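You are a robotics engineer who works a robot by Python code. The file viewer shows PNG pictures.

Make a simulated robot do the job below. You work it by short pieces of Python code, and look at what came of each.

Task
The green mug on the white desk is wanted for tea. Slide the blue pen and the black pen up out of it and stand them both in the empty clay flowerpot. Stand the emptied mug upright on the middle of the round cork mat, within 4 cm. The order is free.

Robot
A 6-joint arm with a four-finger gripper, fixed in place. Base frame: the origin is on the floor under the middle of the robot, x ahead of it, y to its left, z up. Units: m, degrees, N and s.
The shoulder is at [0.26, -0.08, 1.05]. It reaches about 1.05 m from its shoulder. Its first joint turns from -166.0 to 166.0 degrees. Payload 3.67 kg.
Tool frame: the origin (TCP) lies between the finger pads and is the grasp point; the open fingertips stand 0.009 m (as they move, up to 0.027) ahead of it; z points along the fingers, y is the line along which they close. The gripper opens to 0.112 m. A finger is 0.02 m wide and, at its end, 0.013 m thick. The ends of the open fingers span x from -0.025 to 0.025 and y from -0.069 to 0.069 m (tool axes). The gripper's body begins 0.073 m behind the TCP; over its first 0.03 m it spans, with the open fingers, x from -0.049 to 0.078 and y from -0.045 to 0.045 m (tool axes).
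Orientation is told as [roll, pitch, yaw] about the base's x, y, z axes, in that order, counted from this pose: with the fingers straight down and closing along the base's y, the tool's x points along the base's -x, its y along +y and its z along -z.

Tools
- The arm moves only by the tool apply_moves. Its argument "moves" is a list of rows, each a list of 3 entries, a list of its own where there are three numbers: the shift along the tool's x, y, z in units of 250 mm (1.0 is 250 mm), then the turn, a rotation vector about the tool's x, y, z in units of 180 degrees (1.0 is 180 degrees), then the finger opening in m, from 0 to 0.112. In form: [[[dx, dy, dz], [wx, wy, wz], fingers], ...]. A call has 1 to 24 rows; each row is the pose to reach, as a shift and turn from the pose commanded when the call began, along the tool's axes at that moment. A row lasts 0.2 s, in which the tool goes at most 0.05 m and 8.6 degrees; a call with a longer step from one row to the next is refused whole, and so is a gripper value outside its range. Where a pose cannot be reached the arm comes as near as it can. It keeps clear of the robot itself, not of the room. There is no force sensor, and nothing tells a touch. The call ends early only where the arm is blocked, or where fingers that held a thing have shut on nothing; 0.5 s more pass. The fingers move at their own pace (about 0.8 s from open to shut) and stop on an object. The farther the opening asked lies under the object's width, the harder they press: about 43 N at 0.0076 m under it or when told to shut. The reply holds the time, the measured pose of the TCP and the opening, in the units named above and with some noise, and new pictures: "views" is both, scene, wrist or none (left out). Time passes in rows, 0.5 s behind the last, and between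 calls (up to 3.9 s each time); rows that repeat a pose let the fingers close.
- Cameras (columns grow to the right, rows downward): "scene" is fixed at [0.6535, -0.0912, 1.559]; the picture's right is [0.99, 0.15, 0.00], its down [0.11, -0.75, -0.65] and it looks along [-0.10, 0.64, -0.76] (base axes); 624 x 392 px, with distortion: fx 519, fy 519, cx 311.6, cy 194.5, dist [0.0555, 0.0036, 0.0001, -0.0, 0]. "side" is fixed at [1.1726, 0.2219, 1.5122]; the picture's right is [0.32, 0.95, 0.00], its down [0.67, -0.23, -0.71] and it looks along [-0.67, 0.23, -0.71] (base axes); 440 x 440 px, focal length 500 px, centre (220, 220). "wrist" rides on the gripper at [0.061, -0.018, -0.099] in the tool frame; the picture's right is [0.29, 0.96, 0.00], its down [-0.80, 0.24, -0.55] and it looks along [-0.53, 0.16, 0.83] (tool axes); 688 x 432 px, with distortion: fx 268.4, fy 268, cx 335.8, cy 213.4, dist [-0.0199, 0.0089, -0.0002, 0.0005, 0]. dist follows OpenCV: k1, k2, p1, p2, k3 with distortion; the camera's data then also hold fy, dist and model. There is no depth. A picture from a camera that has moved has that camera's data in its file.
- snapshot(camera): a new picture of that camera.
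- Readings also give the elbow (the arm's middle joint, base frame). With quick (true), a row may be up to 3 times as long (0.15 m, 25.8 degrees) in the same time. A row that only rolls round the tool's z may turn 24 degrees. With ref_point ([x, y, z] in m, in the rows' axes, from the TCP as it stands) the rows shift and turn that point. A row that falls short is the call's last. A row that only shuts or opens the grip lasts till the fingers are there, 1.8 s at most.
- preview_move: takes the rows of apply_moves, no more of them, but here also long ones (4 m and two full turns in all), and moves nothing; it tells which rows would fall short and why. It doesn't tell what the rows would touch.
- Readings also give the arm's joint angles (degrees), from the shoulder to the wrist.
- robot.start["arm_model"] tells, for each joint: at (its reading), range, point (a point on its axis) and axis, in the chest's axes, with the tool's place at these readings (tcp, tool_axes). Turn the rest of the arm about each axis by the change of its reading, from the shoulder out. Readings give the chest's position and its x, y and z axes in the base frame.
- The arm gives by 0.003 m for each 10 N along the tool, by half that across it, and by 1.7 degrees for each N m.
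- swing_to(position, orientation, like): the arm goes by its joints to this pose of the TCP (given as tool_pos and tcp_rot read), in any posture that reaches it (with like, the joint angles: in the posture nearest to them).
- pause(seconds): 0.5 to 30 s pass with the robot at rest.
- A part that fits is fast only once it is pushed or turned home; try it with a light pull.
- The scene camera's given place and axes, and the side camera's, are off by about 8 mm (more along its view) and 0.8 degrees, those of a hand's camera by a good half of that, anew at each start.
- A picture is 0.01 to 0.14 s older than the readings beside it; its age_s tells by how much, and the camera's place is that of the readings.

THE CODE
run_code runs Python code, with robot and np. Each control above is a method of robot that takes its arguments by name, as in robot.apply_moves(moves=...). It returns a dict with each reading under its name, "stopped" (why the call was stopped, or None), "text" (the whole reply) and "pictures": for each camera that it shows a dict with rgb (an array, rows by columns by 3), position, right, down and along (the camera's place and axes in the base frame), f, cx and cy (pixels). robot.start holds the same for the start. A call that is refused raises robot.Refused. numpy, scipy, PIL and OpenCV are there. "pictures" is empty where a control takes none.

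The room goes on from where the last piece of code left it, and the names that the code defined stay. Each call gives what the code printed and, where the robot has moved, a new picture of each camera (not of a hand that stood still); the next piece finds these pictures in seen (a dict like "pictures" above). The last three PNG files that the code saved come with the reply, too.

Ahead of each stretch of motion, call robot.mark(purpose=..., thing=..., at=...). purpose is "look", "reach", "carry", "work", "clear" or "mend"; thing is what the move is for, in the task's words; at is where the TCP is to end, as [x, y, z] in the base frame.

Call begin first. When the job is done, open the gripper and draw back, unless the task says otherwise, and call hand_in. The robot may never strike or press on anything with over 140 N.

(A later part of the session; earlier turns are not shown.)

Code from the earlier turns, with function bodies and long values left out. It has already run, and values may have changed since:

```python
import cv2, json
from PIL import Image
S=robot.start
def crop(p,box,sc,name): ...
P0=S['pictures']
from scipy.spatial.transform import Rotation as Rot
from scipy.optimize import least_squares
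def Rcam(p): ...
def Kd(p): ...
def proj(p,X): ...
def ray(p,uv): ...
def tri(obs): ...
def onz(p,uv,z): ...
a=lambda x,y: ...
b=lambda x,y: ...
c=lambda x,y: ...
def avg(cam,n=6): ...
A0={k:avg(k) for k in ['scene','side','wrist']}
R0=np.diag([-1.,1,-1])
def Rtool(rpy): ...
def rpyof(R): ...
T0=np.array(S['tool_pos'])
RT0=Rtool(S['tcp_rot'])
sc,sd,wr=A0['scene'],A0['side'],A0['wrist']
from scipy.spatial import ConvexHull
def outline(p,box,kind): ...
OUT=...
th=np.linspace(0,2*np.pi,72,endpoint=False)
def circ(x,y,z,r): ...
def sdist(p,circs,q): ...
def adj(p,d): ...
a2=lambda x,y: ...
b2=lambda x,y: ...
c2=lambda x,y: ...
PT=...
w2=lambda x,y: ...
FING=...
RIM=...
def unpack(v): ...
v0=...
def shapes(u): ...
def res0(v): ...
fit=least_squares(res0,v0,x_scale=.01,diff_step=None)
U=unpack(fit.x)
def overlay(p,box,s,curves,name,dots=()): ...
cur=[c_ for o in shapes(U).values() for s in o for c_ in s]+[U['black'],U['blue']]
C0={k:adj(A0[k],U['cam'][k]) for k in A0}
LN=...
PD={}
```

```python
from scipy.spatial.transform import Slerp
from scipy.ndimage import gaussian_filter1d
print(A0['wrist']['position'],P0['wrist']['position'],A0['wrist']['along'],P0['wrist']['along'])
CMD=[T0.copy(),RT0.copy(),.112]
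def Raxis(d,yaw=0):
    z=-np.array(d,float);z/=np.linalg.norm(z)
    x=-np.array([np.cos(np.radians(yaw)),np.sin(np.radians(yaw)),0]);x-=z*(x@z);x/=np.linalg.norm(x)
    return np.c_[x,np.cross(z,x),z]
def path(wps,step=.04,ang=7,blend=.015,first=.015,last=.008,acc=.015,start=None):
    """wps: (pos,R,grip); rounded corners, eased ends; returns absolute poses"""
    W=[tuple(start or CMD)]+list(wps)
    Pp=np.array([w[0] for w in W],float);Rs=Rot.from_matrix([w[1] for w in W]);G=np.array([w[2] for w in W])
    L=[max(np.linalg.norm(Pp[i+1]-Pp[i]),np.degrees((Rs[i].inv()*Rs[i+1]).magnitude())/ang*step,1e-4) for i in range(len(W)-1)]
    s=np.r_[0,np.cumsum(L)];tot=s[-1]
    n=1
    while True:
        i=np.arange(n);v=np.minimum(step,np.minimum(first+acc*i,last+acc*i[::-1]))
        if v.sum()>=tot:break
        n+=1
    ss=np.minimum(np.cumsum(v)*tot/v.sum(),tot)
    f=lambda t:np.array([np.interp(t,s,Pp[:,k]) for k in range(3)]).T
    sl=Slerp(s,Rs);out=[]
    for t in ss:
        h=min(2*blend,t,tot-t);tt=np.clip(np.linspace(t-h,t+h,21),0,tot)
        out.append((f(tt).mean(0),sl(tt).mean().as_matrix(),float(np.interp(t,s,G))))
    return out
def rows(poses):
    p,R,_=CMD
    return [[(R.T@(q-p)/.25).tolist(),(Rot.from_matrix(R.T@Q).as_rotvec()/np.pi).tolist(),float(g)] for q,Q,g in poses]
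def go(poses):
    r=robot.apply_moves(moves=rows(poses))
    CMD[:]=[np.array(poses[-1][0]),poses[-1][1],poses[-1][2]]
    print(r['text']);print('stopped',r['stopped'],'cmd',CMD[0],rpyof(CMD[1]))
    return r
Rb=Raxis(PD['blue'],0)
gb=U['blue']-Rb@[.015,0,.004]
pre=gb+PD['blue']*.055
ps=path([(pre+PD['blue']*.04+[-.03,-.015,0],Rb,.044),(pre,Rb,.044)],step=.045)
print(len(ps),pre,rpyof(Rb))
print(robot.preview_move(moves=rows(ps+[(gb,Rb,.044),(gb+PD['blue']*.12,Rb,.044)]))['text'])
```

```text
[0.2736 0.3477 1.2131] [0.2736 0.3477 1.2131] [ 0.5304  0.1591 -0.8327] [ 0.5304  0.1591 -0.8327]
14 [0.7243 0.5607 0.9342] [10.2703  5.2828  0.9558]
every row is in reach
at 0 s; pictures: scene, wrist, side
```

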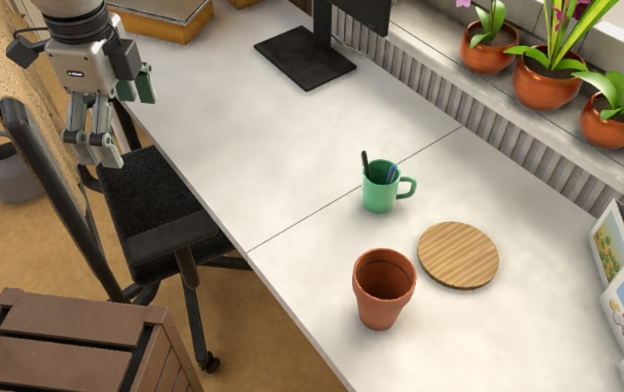

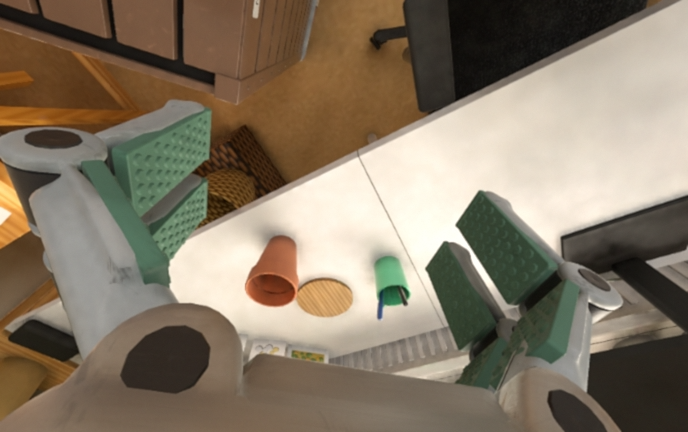

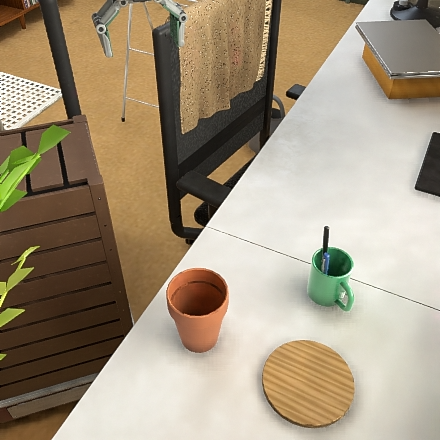

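```python
robot.mark(purpose='reach',thing='blue pen',at=gb.tolist())
r1=go(ps)
A1={k:avg(k,4) for k in ['scene','side','wrist']}
C1={k:adj(A1[k],U['cam'][k]) for k in A1}
def penline(o): return np.array([U[o],U[o]-PD[o]*.137])
def pads(p,R,g,zt=.026):
    return [np.array([p+R@[x,y,z] for x,z in((x0,zt),(x1,zt),(x1,zt-.035),(x0,zt-.035))]) for y in(-g/2,g/2) for x0,x1 in((.005,.025),(-.025,-.005))]
cur1=cur+[penline('blue'),penline('black')]+pads(np.array(r1['tool_pos']),Rtool(r1['tcp_rot']),r1['grip_width'])
overlay(C1['wrist'],(140,0,540,330),3,cur1,'a.png')
overlay(C1['scene'],(330,70,480,230),6,cur1,'b.png')
overlay(C1['side'],(260,150,400,320),6,cur1,'c.png')
```

```text
time_s: 4.1
tool_pos: [0.7227, 0.5601, 0.9383]
tcp_rot: [10.0, 5.0, 1.2]
grip_width: 0.0429
joint angles: [-56.2, 61.0, 0.0, 40.6, 10.2, 73.0, 53.1]
elbow: [0.4761, 0.2468, 1.2216]
joints allow a turn about the tool's z of: [120.0, -220.0]
chest position: [0.2627, 0.0016, 1.0485]
chest axes: [[1.0, 0.0, -0.0015], [0.0, 1.0, -0.0014], [0.0015, 0.0014, 1.0]]
stopped None cmd [0.7243 0.5607 0.9342] [10.2703  5.2828  0.9558]
at 4 s; pictures: scene, wrist, side, a.png, b.png, c.png
```

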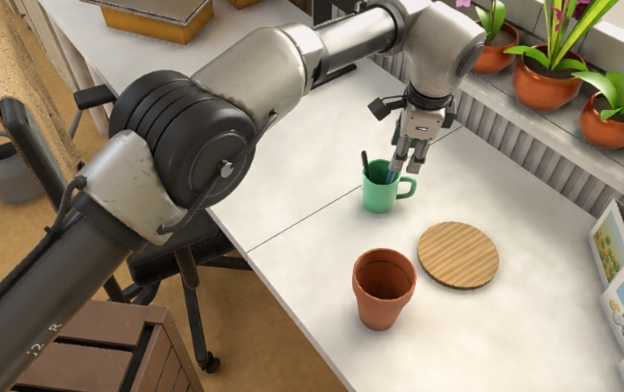

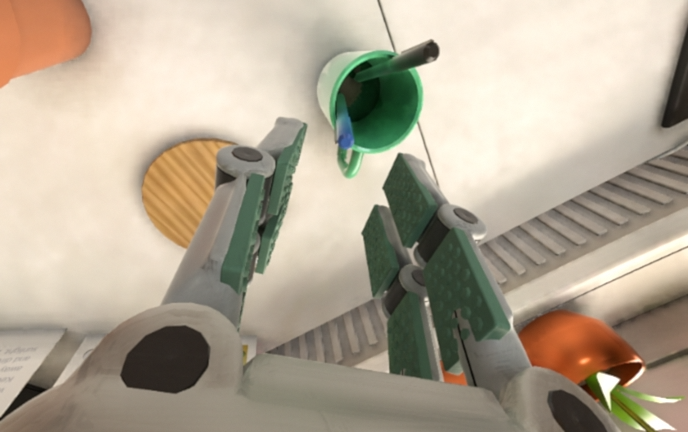

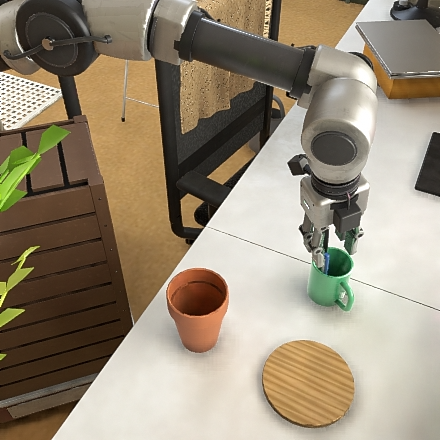

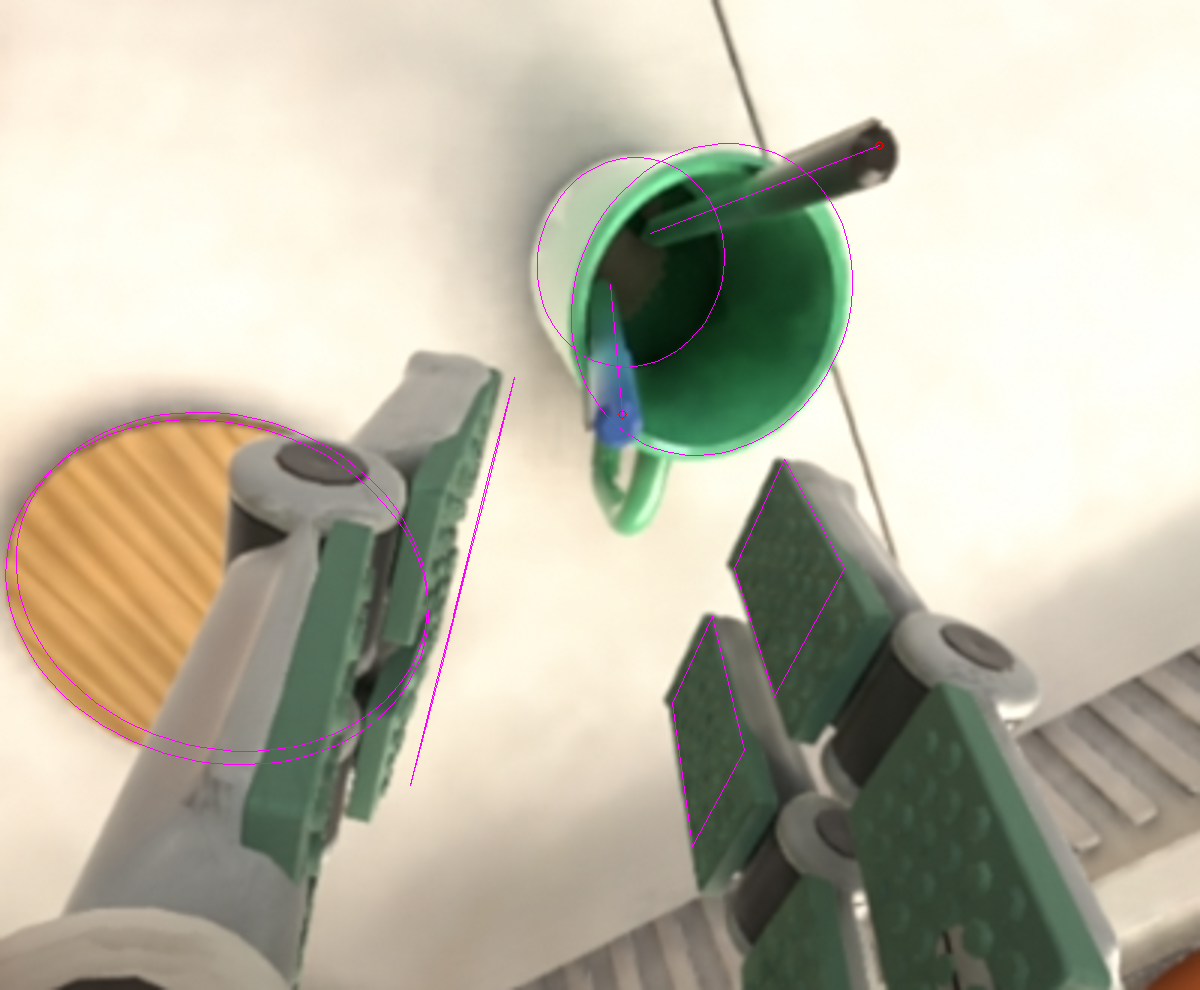

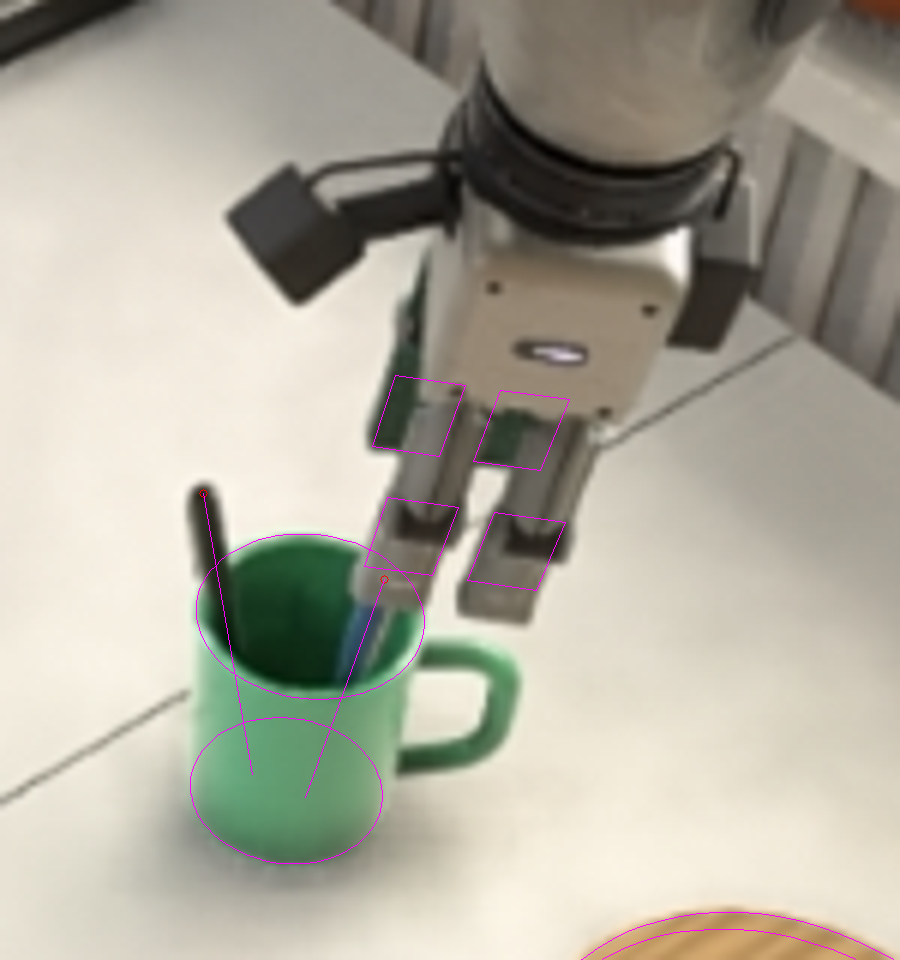

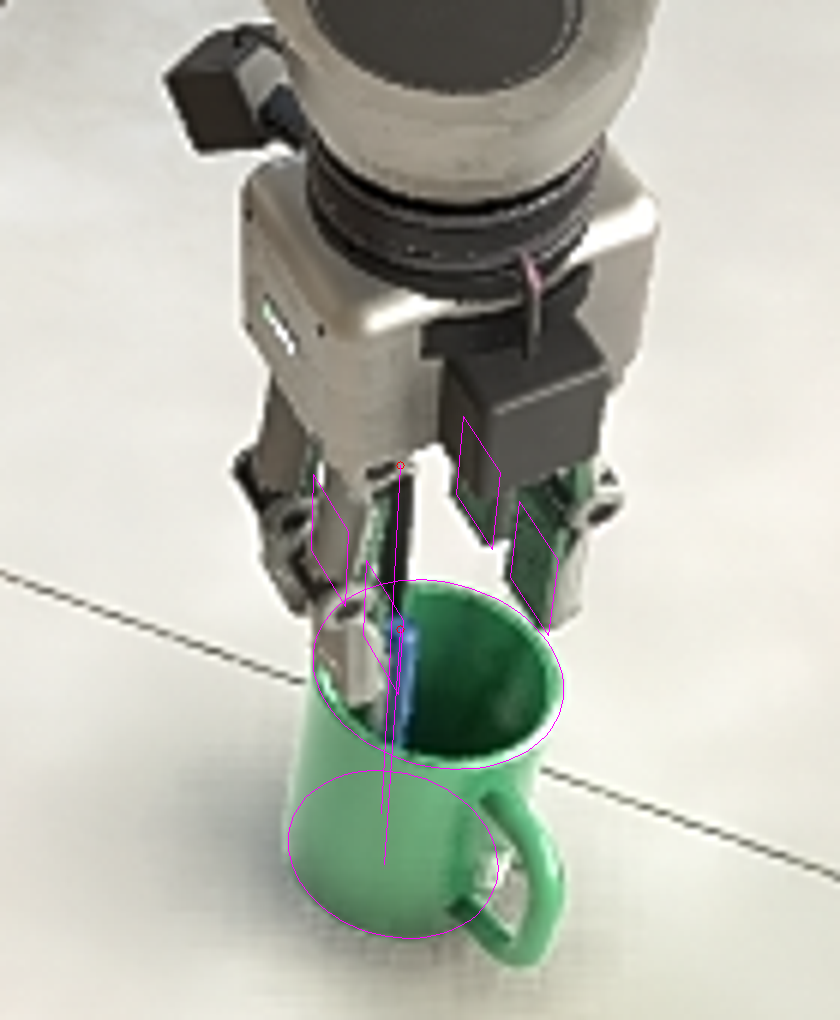

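```python
camR_t=Rcam(P0['wrist'])@RT0; camp_t=RT0.T@(P0['wrist']['position']-T0)
def toolfrom(p):
    R=Rcam(p).T@camR_t; return p['position']-R@camp_t,R
for p in (A1['wrist'],seen['wrist'],robot.snapshot(camera='wrist')['pictures']['wrist']):
    t,R=toolfrom(p);print(t,rpyof(R))
print({k:v for k,v in robot.snapshot(camera='wrist').items() if k!='pictures'})
W1=avg('wrist',6)
overlay(adj(W1,U['cam']['wrist']),(300,20,460,190),6,cur+[penline('blue'),penline('black')],'a.png')
q=dict(W1);q['rgb']=(255*(W1['rgb']/255.)**.5).astype(np.uint8);crop(q,(300,20,460,190),6,'b.png')
```

```text
[0.7229 0.5588 0.9373] [10.0781  5.0531  1.1783]
[0.7229 0.5588 0.9373] [10.0781  5.0531  1.1783]
[0.7229 0.5588 0.9373] [10.0781  5.0531  1.1783]
{'stopped': None, 'text': 'taken', 'taken': ''}
at 4 s; pictures: a.png, b.png
```

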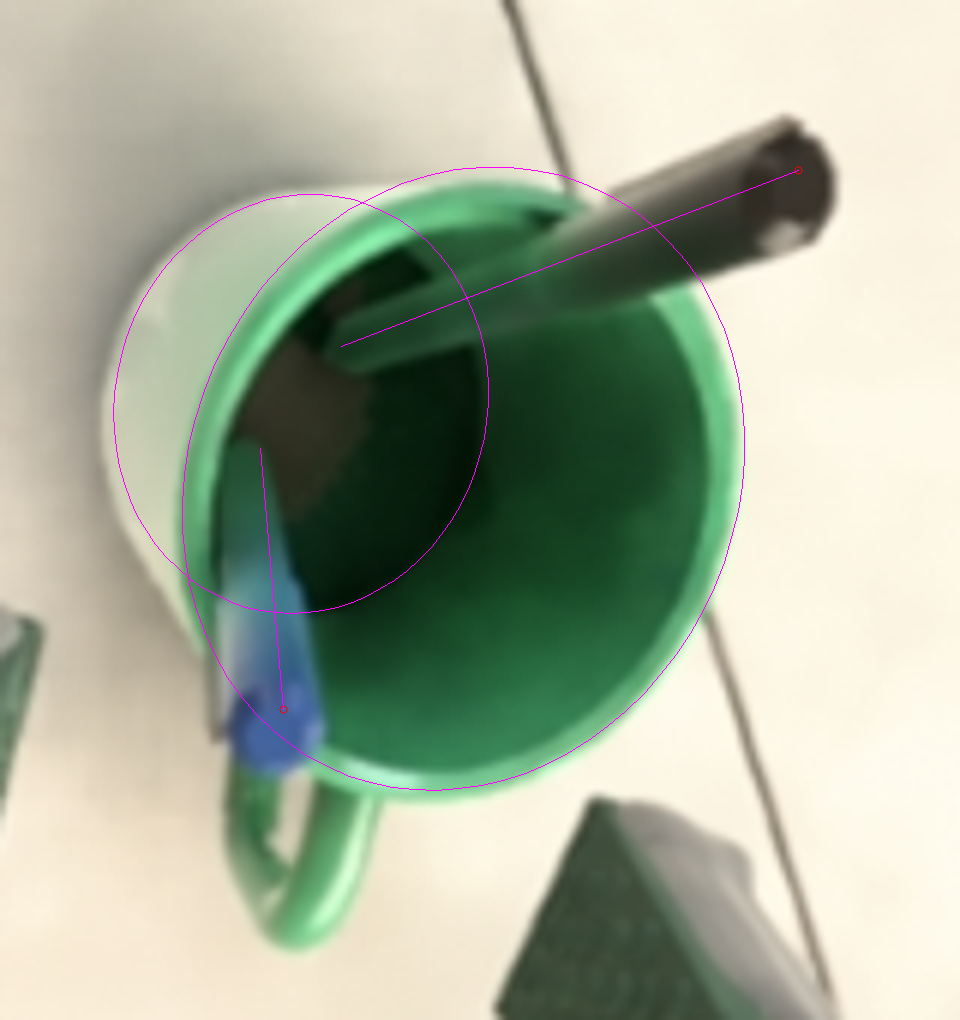

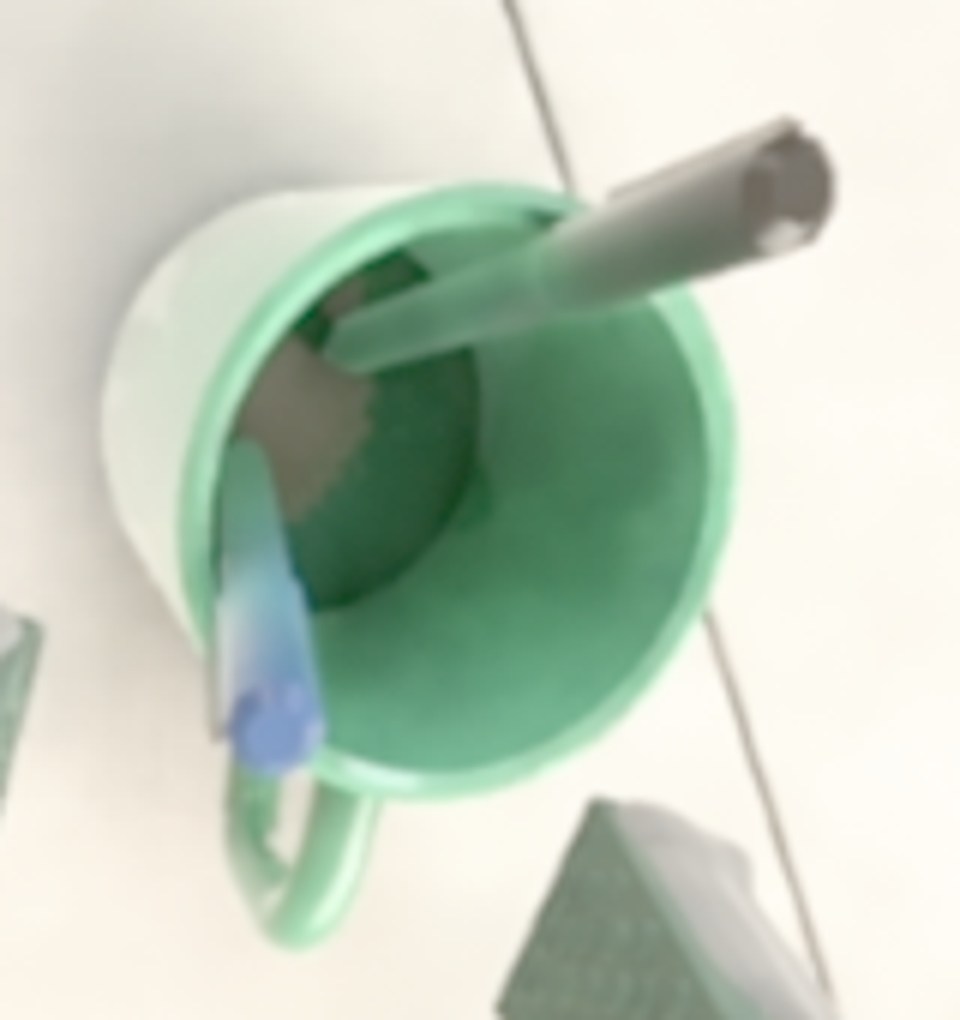

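```python
gb2=gb+[.0018,.0005,-.002]
robot.mark(purpose='reach',thing='blue pen',at=gb2.tolist())
ps=path([(gb2,Rb,.036)],step=.025,first=.012,last=.008,acc=.01)
r2=go(ps+[(gb2,Rb,0.)])
A2={k:avg(k,3) for k in ['scene','side','wrist']}
C2={k:adj(A2[k],U['cam'][k]) for k in A2}
print(toolfrom(A2['wrist'])[0])
cur1=cur+[penline('blue'),penline('black')]
overlay(C2['wrist'],(200,0,500,300),3,cur1,'a.png')
overlay(C2['scene'],(330,90,480,230),6,cur1,'b.png')
overlay(C2['side'],(260,170,400,320),6,cur1,'c.png')
```

```text
time_s: 6.0
tool_pos: [0.7198, 0.5714, 0.8801]
tcp_rot: [10.1, 5.4, 1.1]
grip_width: 0.0105
joint angles: [-56.7, 65.3, 0.0, 40.4, 10.8, 69.1, 52.7]
elbow: [0.4818, 0.2564, 1.1921]
joints allow a turn about the tool's z of: [120.0, -220.0]
chest position: [0.2627, 0.0017, 1.0485]
chest axes: [[1.0, 0.0, -0.0016], [0.0, 1.0, -0.0015], [0.0016, 0.0015, 1.0]]
stopped None cmd [0.721  0.571  0.8783] [10.2703  5.2828  0.9558]
[0.7205 0.5708 0.8811]
at 6 s; pictures: scene, wrist, side, a.png, b.png, c.png
```

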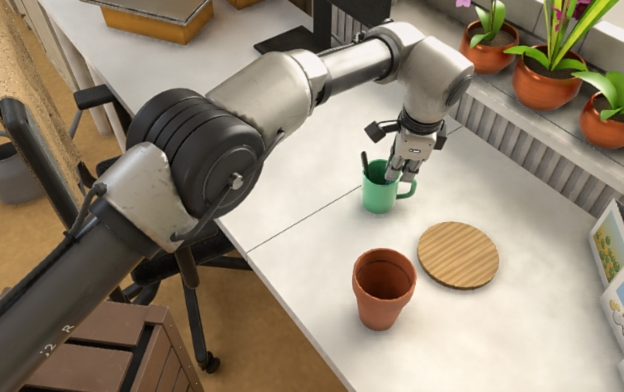

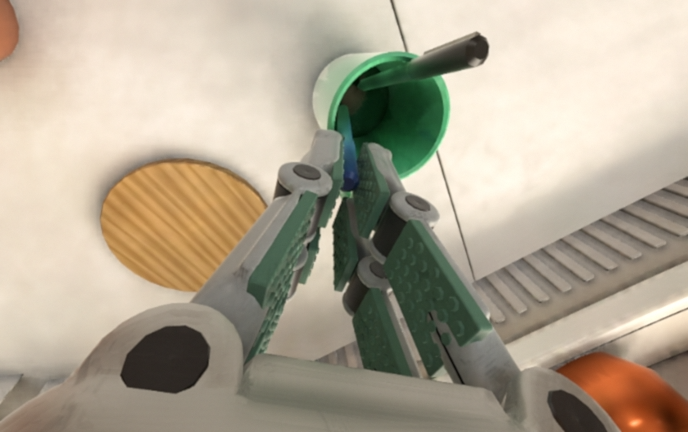

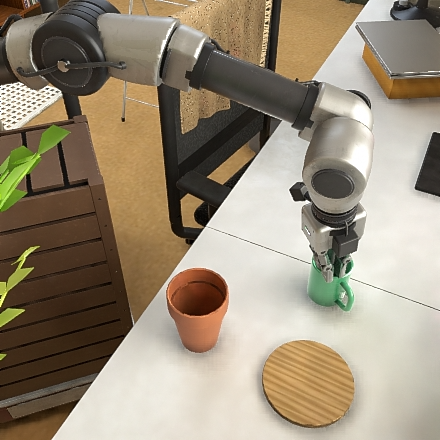

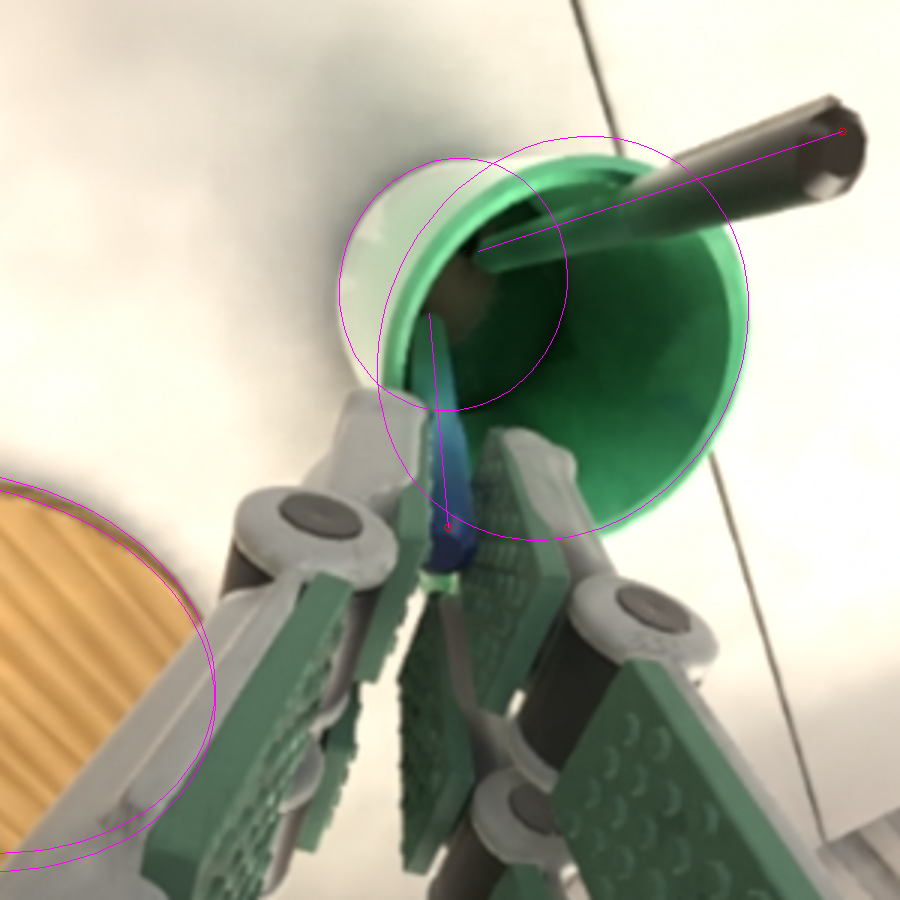

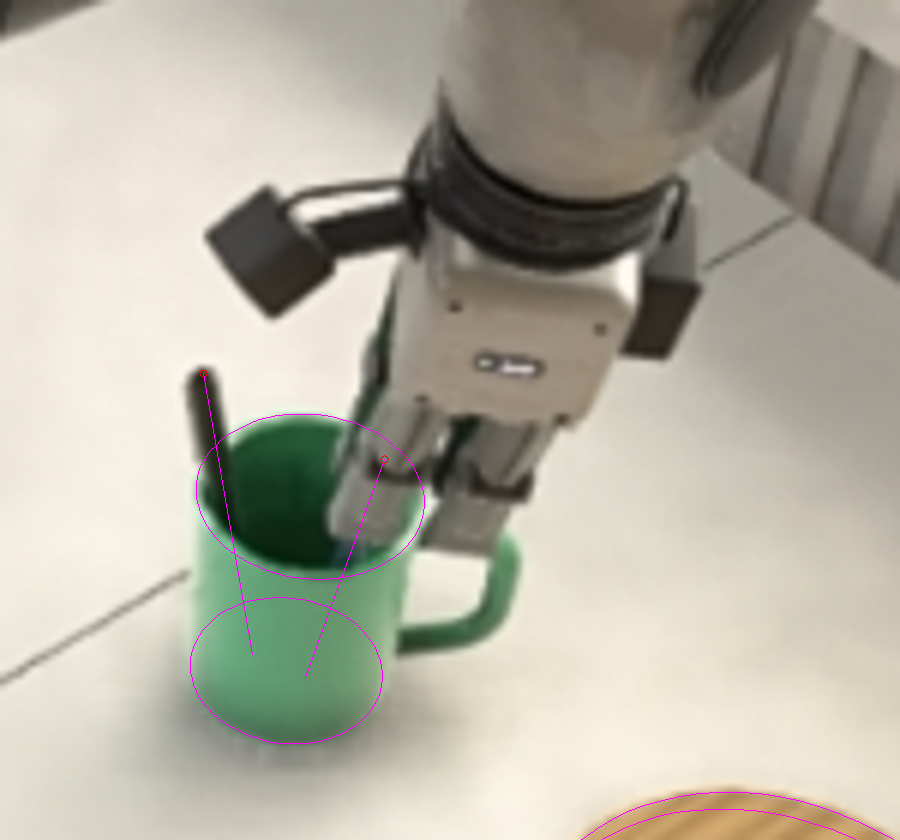

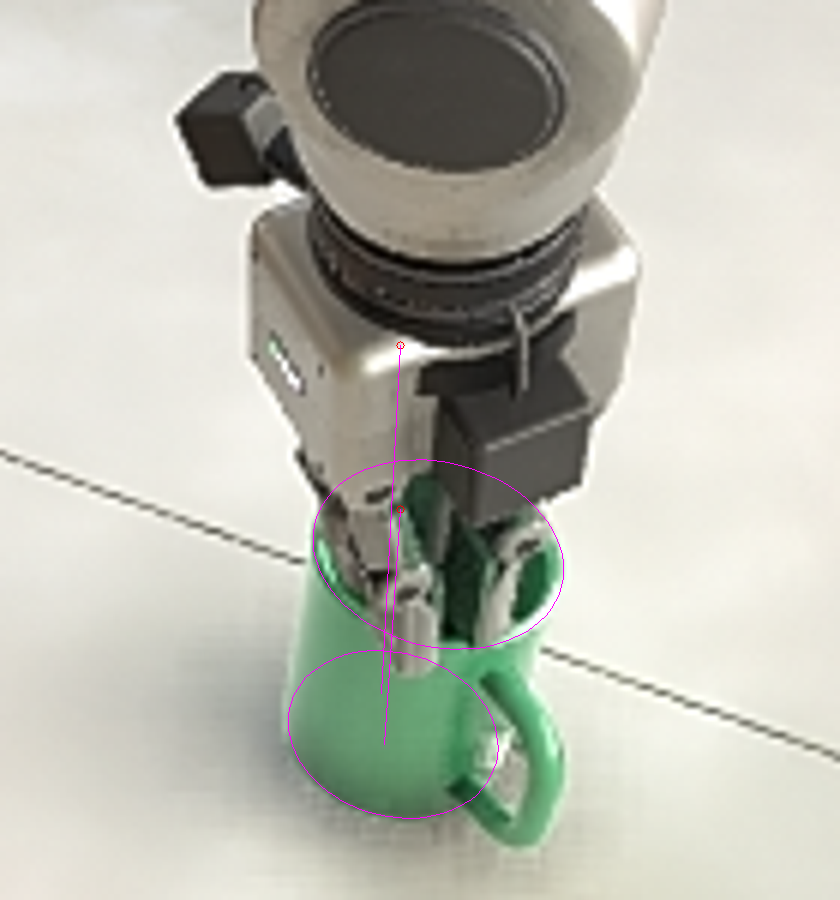

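```python
potc=np.array([.701,.3474])
dp=np.array([-np.sin(np.radians(4)),0,np.cos(np.radians(4))]);Rp=Raxis(dp,0)
place=np.r_[potc+[-.003,0],.888]
hov=place+[-.002,0,.14]
up=gb2+np.array([.06,-.12,1.])*.12
ps=path([(up,Rb,0.),(up+[0,-.04,.045],Rb,0.),(hov+[0,.02,.02],Rp,0.),(hov,Rp,0.)],step=.036,first=.01,acc=.01,blend=.012)
print(len(ps));print(np.array([p+R@[.015,0,.141] for p,R,g in ps]))
pv=robot.preview_move(moves=rows(ps))['text'];print(pv)
assert 'every row' in pv
robot.mark(purpose='carry',thing='blue pen',at=place.tolist())
r3=go(ps)
A3={k:avg(k,3) for k in ['scene','side','wrist']}
C3={k:adj(A3[k],U['cam'][k]) for k in A3}
t3,R3=toolfrom(A3['wrist']);print(t3)
cur1=cur+[np.array([t3+R3@[.015,0,.0],t3+R3@[.015,0,.141]])]
overlay(C3['wrist'],(200,0,500,300),3,cur1,'a.png')
overlay(C3['scene'],(320,150,480,340),5,cur1,'b.png')
overlay(C3['side'],(120,150,280,360),5,cur1,'c.png')
```

```text
13
[[0.6934 0.5944 0.7513]
 [0.6946 0.5921 0.7709]
 [0.6964 0.5886 0.8004]
 [0.6985 0.5843 0.8357]
 [0.6999 0.5736 0.8681]
 [0.7    0.5507 0.8945]
 [0.6988 0.5177 0.9059]
 [0.6966 0.4773 0.9055]
 [0.6945 0.4368 0.9054]
 [0.6924 0.3961 0.9058]
 [0.6912 0.3678 0.9008]
 [0.6909 0.353  0.8919]
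 [0.6909 0.3474 0.8863]]
every row is in reach
time_s: 9.2
tool_pos: [0.6944, 0.345, 1.0305]
tcp_rot: [0.0, -4.0, 0.1]
grip_width: 0.0105
joint angles: [-52.1, 28.4, 0.0, 89.3, -3.6, 59.9, 53.7]
elbow: [0.4042, 0.1078, 1.4055]
joints allow a turn about the tool's z of: [110.0, -220.0]
chest position: [0.2621, 0.0016, 1.0487]
chest axes: [[1.0, -0.0001, -0.0015], [0.0001, 1.0, -0.0008], [0.0015, 0.0008, 1.0]]
stopped None cmd [0.696  0.3474 1.028 ] [ 0. -4.  0.]
[0.6952 0.345  1.0308]
at 9 s; pictures: scene, wrist, side, a.png, b.png, c.png
```

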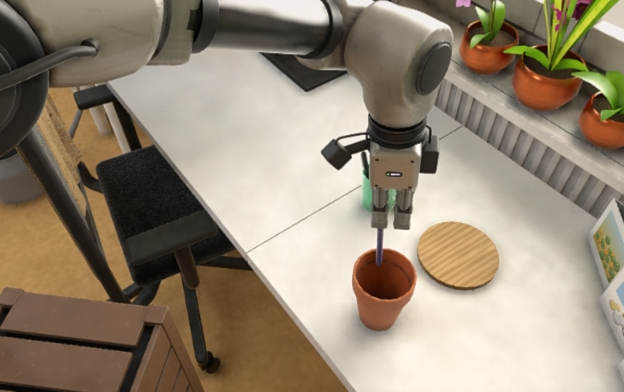

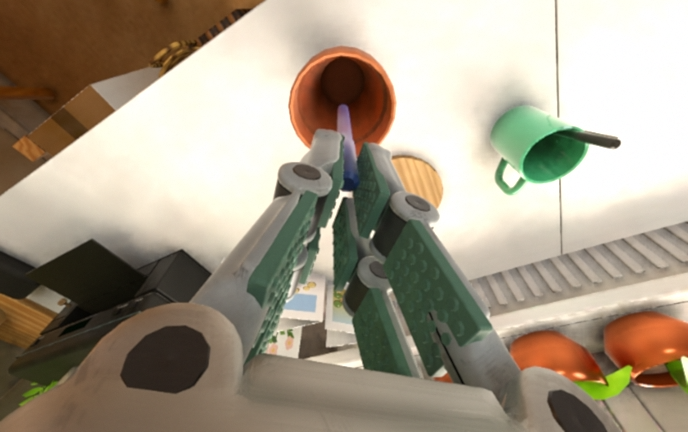

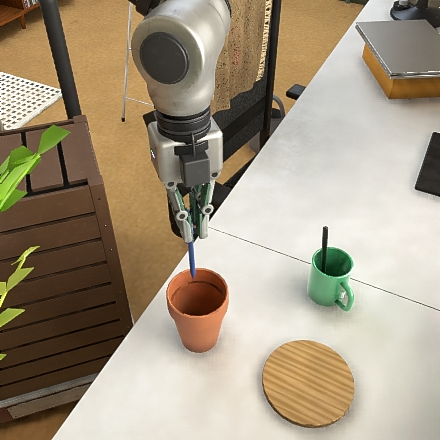

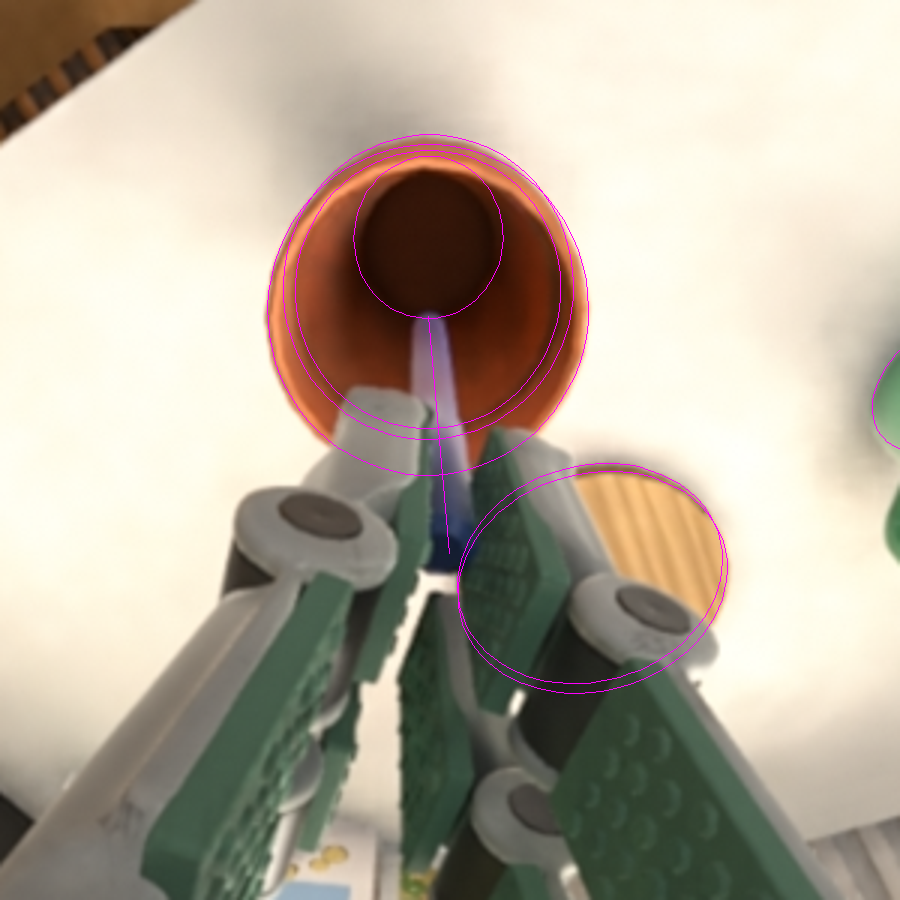

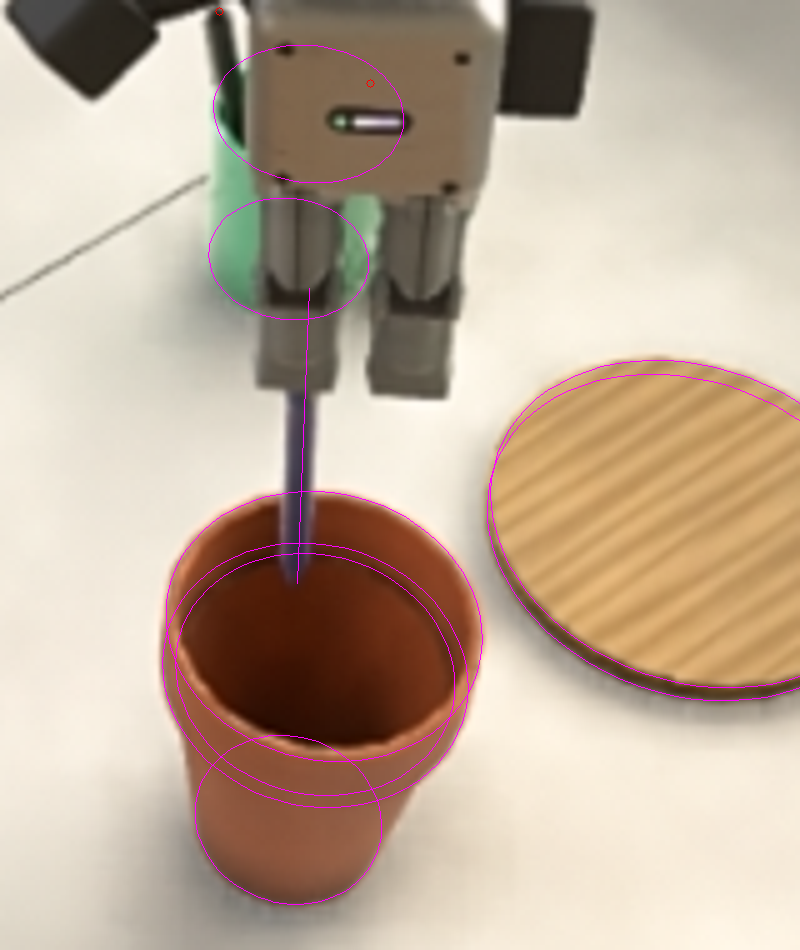

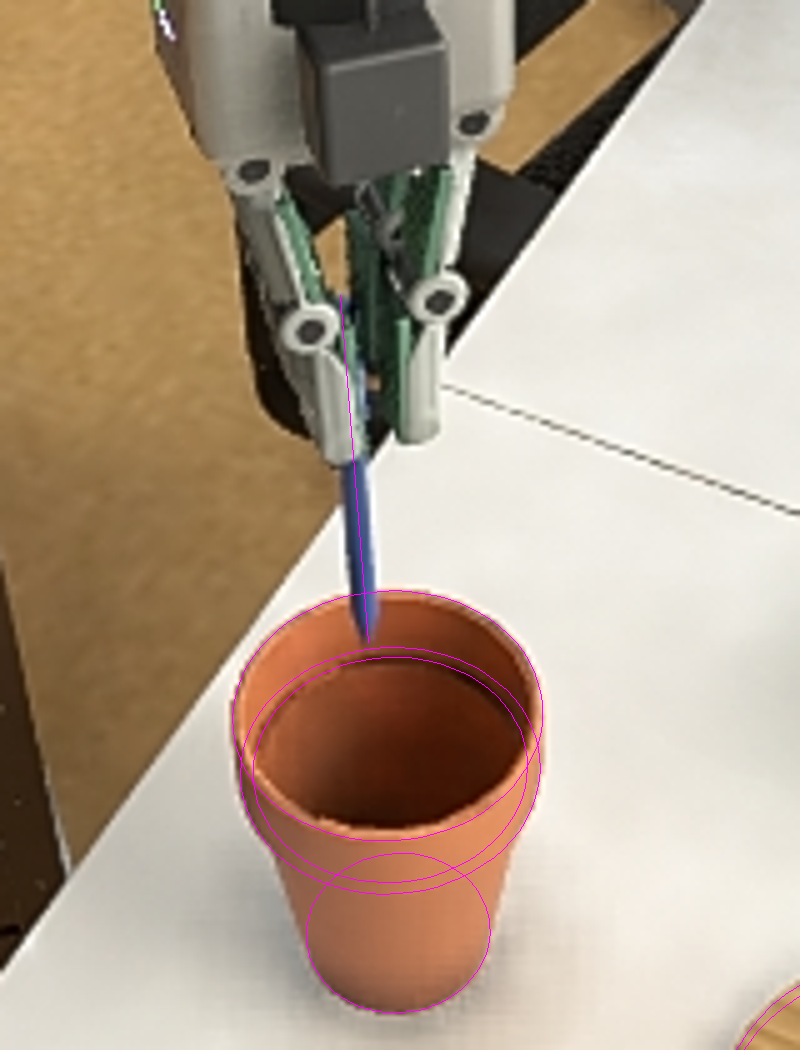

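```python
place=np.r_[potc+[-.002,.001],.887]
robot.mark(purpose='carry',thing='blue pen',at=place.tolist())
ps=path([(place,Rp,0.)],step=.032,first=.014,last=.005,acc=.01)
r4=go(ps)
crop(robot.snapshot(camera='wrist')['pictures']['wrist'],(200,0,500,300),3,'a.png')
assert r4['stopped'] is None and r4['grip_width']>.006
robot.mark(purpose='clear',thing='blue pen',at=place.tolist())
r4=go([(place,Rp,.026)])
A4={k:avg(k,3) for k in ['scene','side','wrist']}
crop(A4['wrist'],(200,0,500,300),3,'b.png')
crop(A4['side'],(130,210,270,360),6,'c.png')
```

```text
time_s: 10.9
tool_pos: [0.6976, 0.3465, 0.8901]
tcp_rot: [0.1, -3.8, 0.3]
grip_width: 0.0105
joint angles: [-51.9, 38.3, 0.0, 96.2, -4.5, 43.1, 54.9]
elbow: [0.443, 0.1546, 1.3567]
joints allow a turn about the tool's z of: [110.0, -220.0]
chest position: [0.2622, 0.0017, 1.0486]
chest axes: [[1.0, 0.0, -0.0015], [0.0, 1.0, -0.001], [0.0015, 0.001, 1.0]]
stopped None cmd [0.699  0.3484 0.887 ] [ 0. -4.  0.]
time_s: 11.7
tool_pos: [0.6972, 0.3474, 0.8885]
tcp_rot: [0.1, -3.8, 0.3]
grip_width: 0.0258
joint angles: [-51.9, 38.4, 0.0, 96.0, -4.4, 43.2, 54.9]
elbow: [0.443, 0.1546, 1.3567]
joints allow a turn about the tool's z of: [110.0, -220.0]
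chest position: [0.2622, 0.0017, 1.0486]
chest axes: [[1.0, 0.0, -0.0015], [0.0, 1.0, -0.0009], [0.0015, 0.0009, 1.0]]
stopped None cmd [0.699  0.3484 0.887 ] [ 0. -4.  0.]
at 12 s; pictures: scene, wrist, side, a.png, b.png, c.png
```

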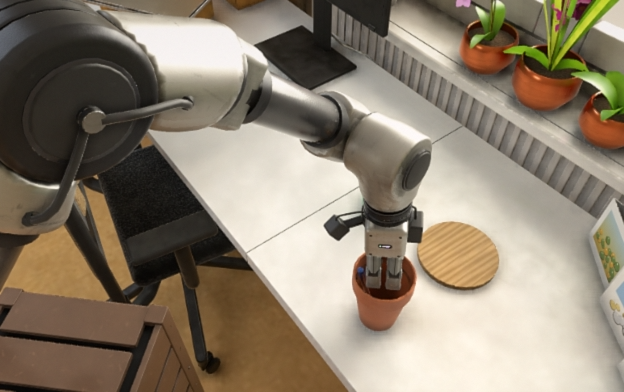

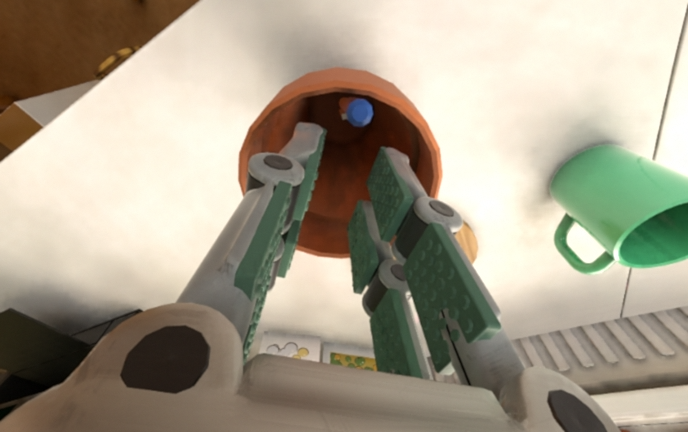

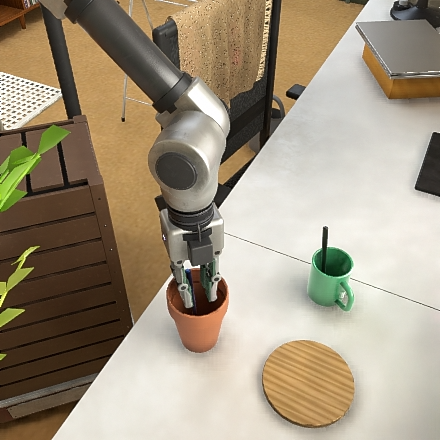

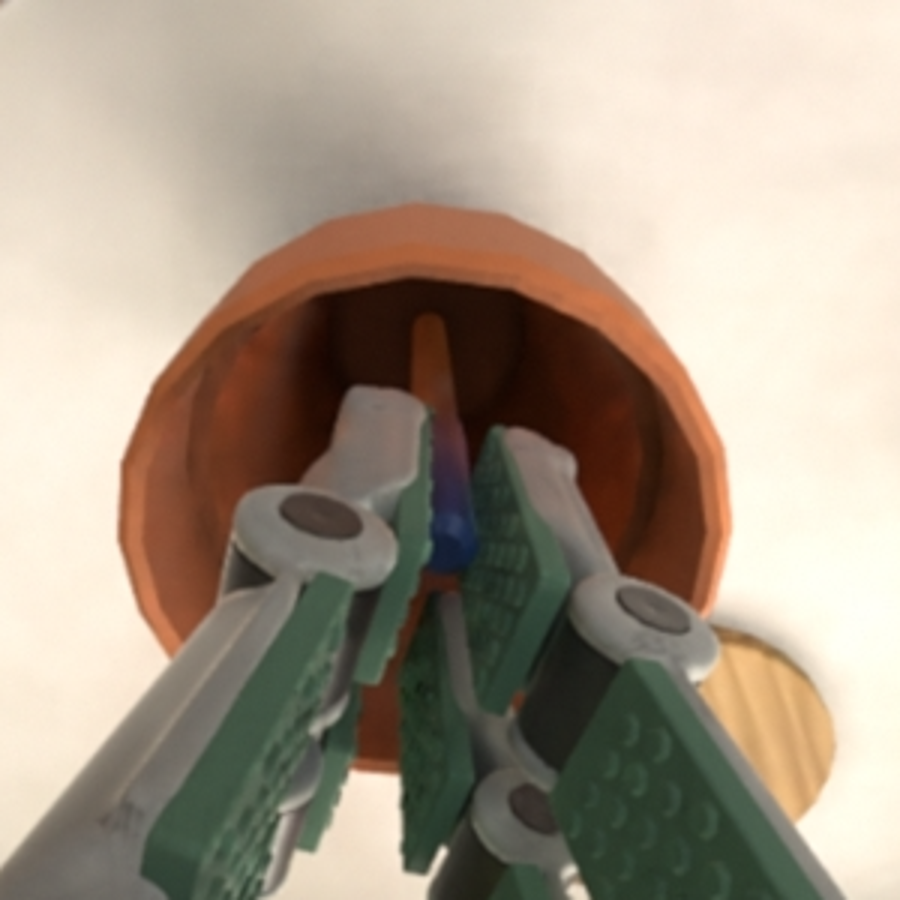

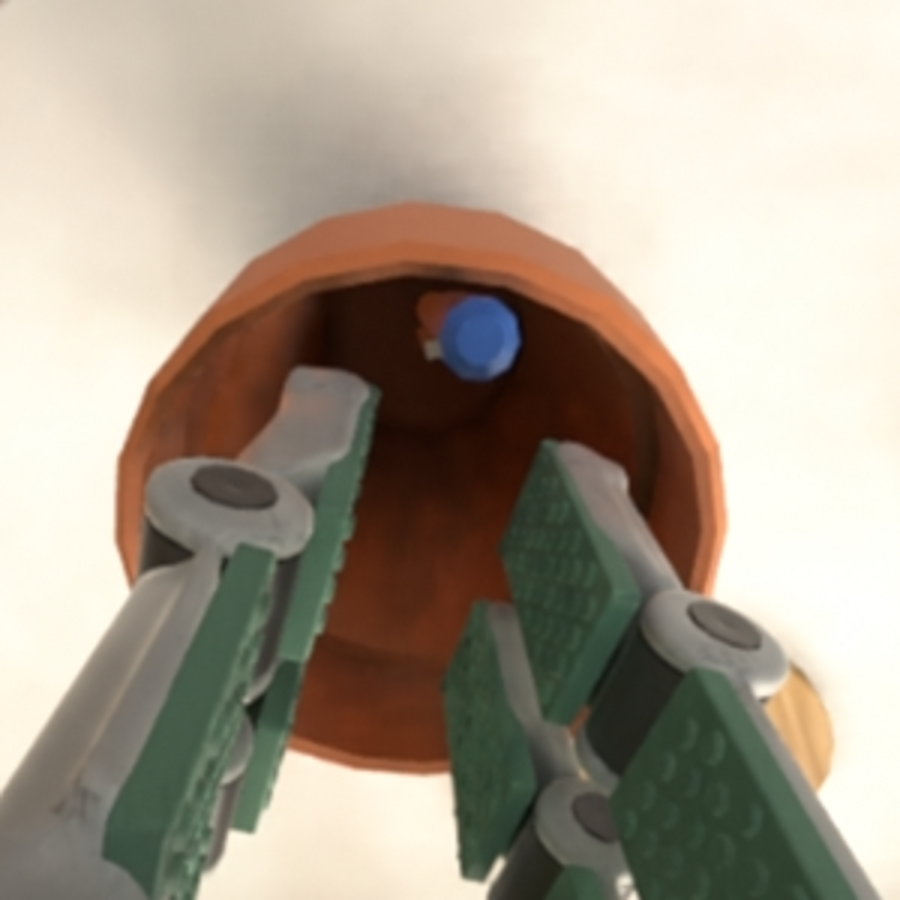

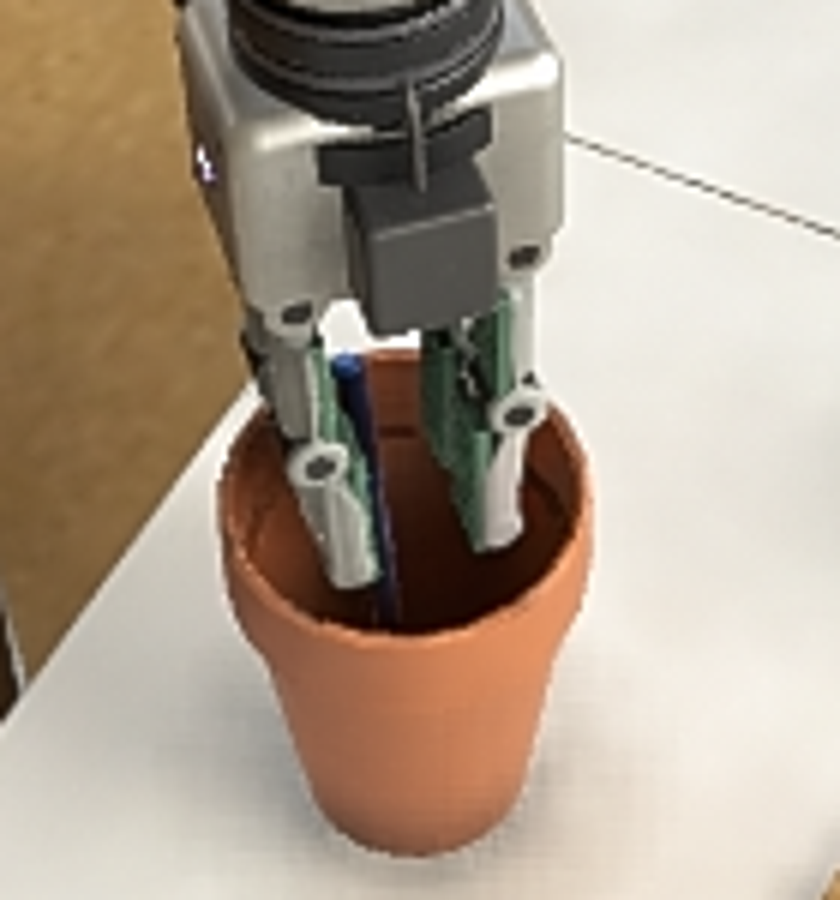

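```python
kt,e=tri([(C1['wrist'],(300+792/6-.5,20+188/6-.5)),(C2['wrist'],(200+835/3-.5,152/3-.5)),(C3['wrist'],(617,143)),(C0['side'],b2(404,80))]);print(kt,e)
Rk=Raxis(PD['black'],0)
OFF=np.array([.001,.001,-.002])
gk=kt-Rk@[-.015,0,.0]+OFF
prek=gk+PD['black']*.055
print(gk,rpyof(Rk))
ps=path([(place+[0,0,.06],Rp,.026),(place+[-.008,.03,.09],Rp,.034),(prek+PD['black']*.035+[0,-.02,0],Rk,.044),(prek,Rk,.044)],step=.04,first=.014,acc=.012,blend=.012)
print(np.array([p for p,R,g in ps]))
pv=robot.preview_move(moves=rows(ps+[(gk,Rk,.04),(gk+[-.012,0,.12],Rk,.04)]))['text'];print(pv)
assert 'every row' in pv and np.linalg.norm(kt-U['black'])<.006
robot.mark(purpose='reach',thing='black pen',at=gk.tolist())
r5=go(ps)
A5={k:avg(k,3) for k in ['scene','side','wrist']}
C5={k:adj(A5[k],U['cam'][k]) for k in A5}
t5,R5=toolfrom(A5['wrist']);print(t5)
cur1=cur[:-2]+[kt,np.array([kt,kt-PD['black']*.14])]+pads(t5,R5,.044)
overlay(C5['wrist'],(200,50,500,350),3,cur1,'a.png')
overlay(C5['scene'],(300,90,450,340),4,cur1,'b.png')
overlay(C5['side'],(150,160,380,360),4,cur1,'c.png')
```

```text
[0.6477 0.6005 0.8783] [array([ 0.5, -1.2]), array([ 1.4, -4.1]), array([-0.7,  1.3]), array([0.2, 0.4])]
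[0.634  0.6015 0.8735] [  1.2236 -10.7949  -0.2292]
[[0.699  0.3484 0.9003]
 [0.699  0.3485 0.9249]
 [0.6962 0.359  0.9564]
 [0.6875 0.3873 0.9743]
 [0.6749 0.4222 0.9737]
 [0.6619 0.4578 0.971 ]
 [0.6488 0.4933 0.9684]
 [0.6358 0.5289 0.9657]
 [0.6231 0.5641 0.9624]
 [0.62   0.5863 0.949 ]
 [0.6225 0.5965 0.9339]
 [0.6237 0.6004 0.9275]]
every row is in reach
time_s: 14.5
tool_pos: [0.6212, 0.5991, 0.9292]
tcp_rot: [1.2, -10.6, -0.4]
grip_width: 0.0427
joint angles: [-70.0, 55.6, 0.0, 56.7, -10.9, 63.3, 74.9]
elbow: [0.3871, 0.2698, 1.2556]
joints allow a turn about the tool's z of: [90.0, -240.0]
chest position: [0.2612, 0.0017, 1.0491]
chest axes: [[1.0, 0.0001, -0.0014], [-0.0001, 1.0, -0.0017], [0.0014, 0.0017, 1.0]]
stopped None cmd [0.6237 0.6004 0.9275] [  1.2236 -10.7949  -0.2292]
[0.622  0.5992 0.9286]
at 15 s; pictures: scene, wrist, side, a.png, b.png, c.png
```

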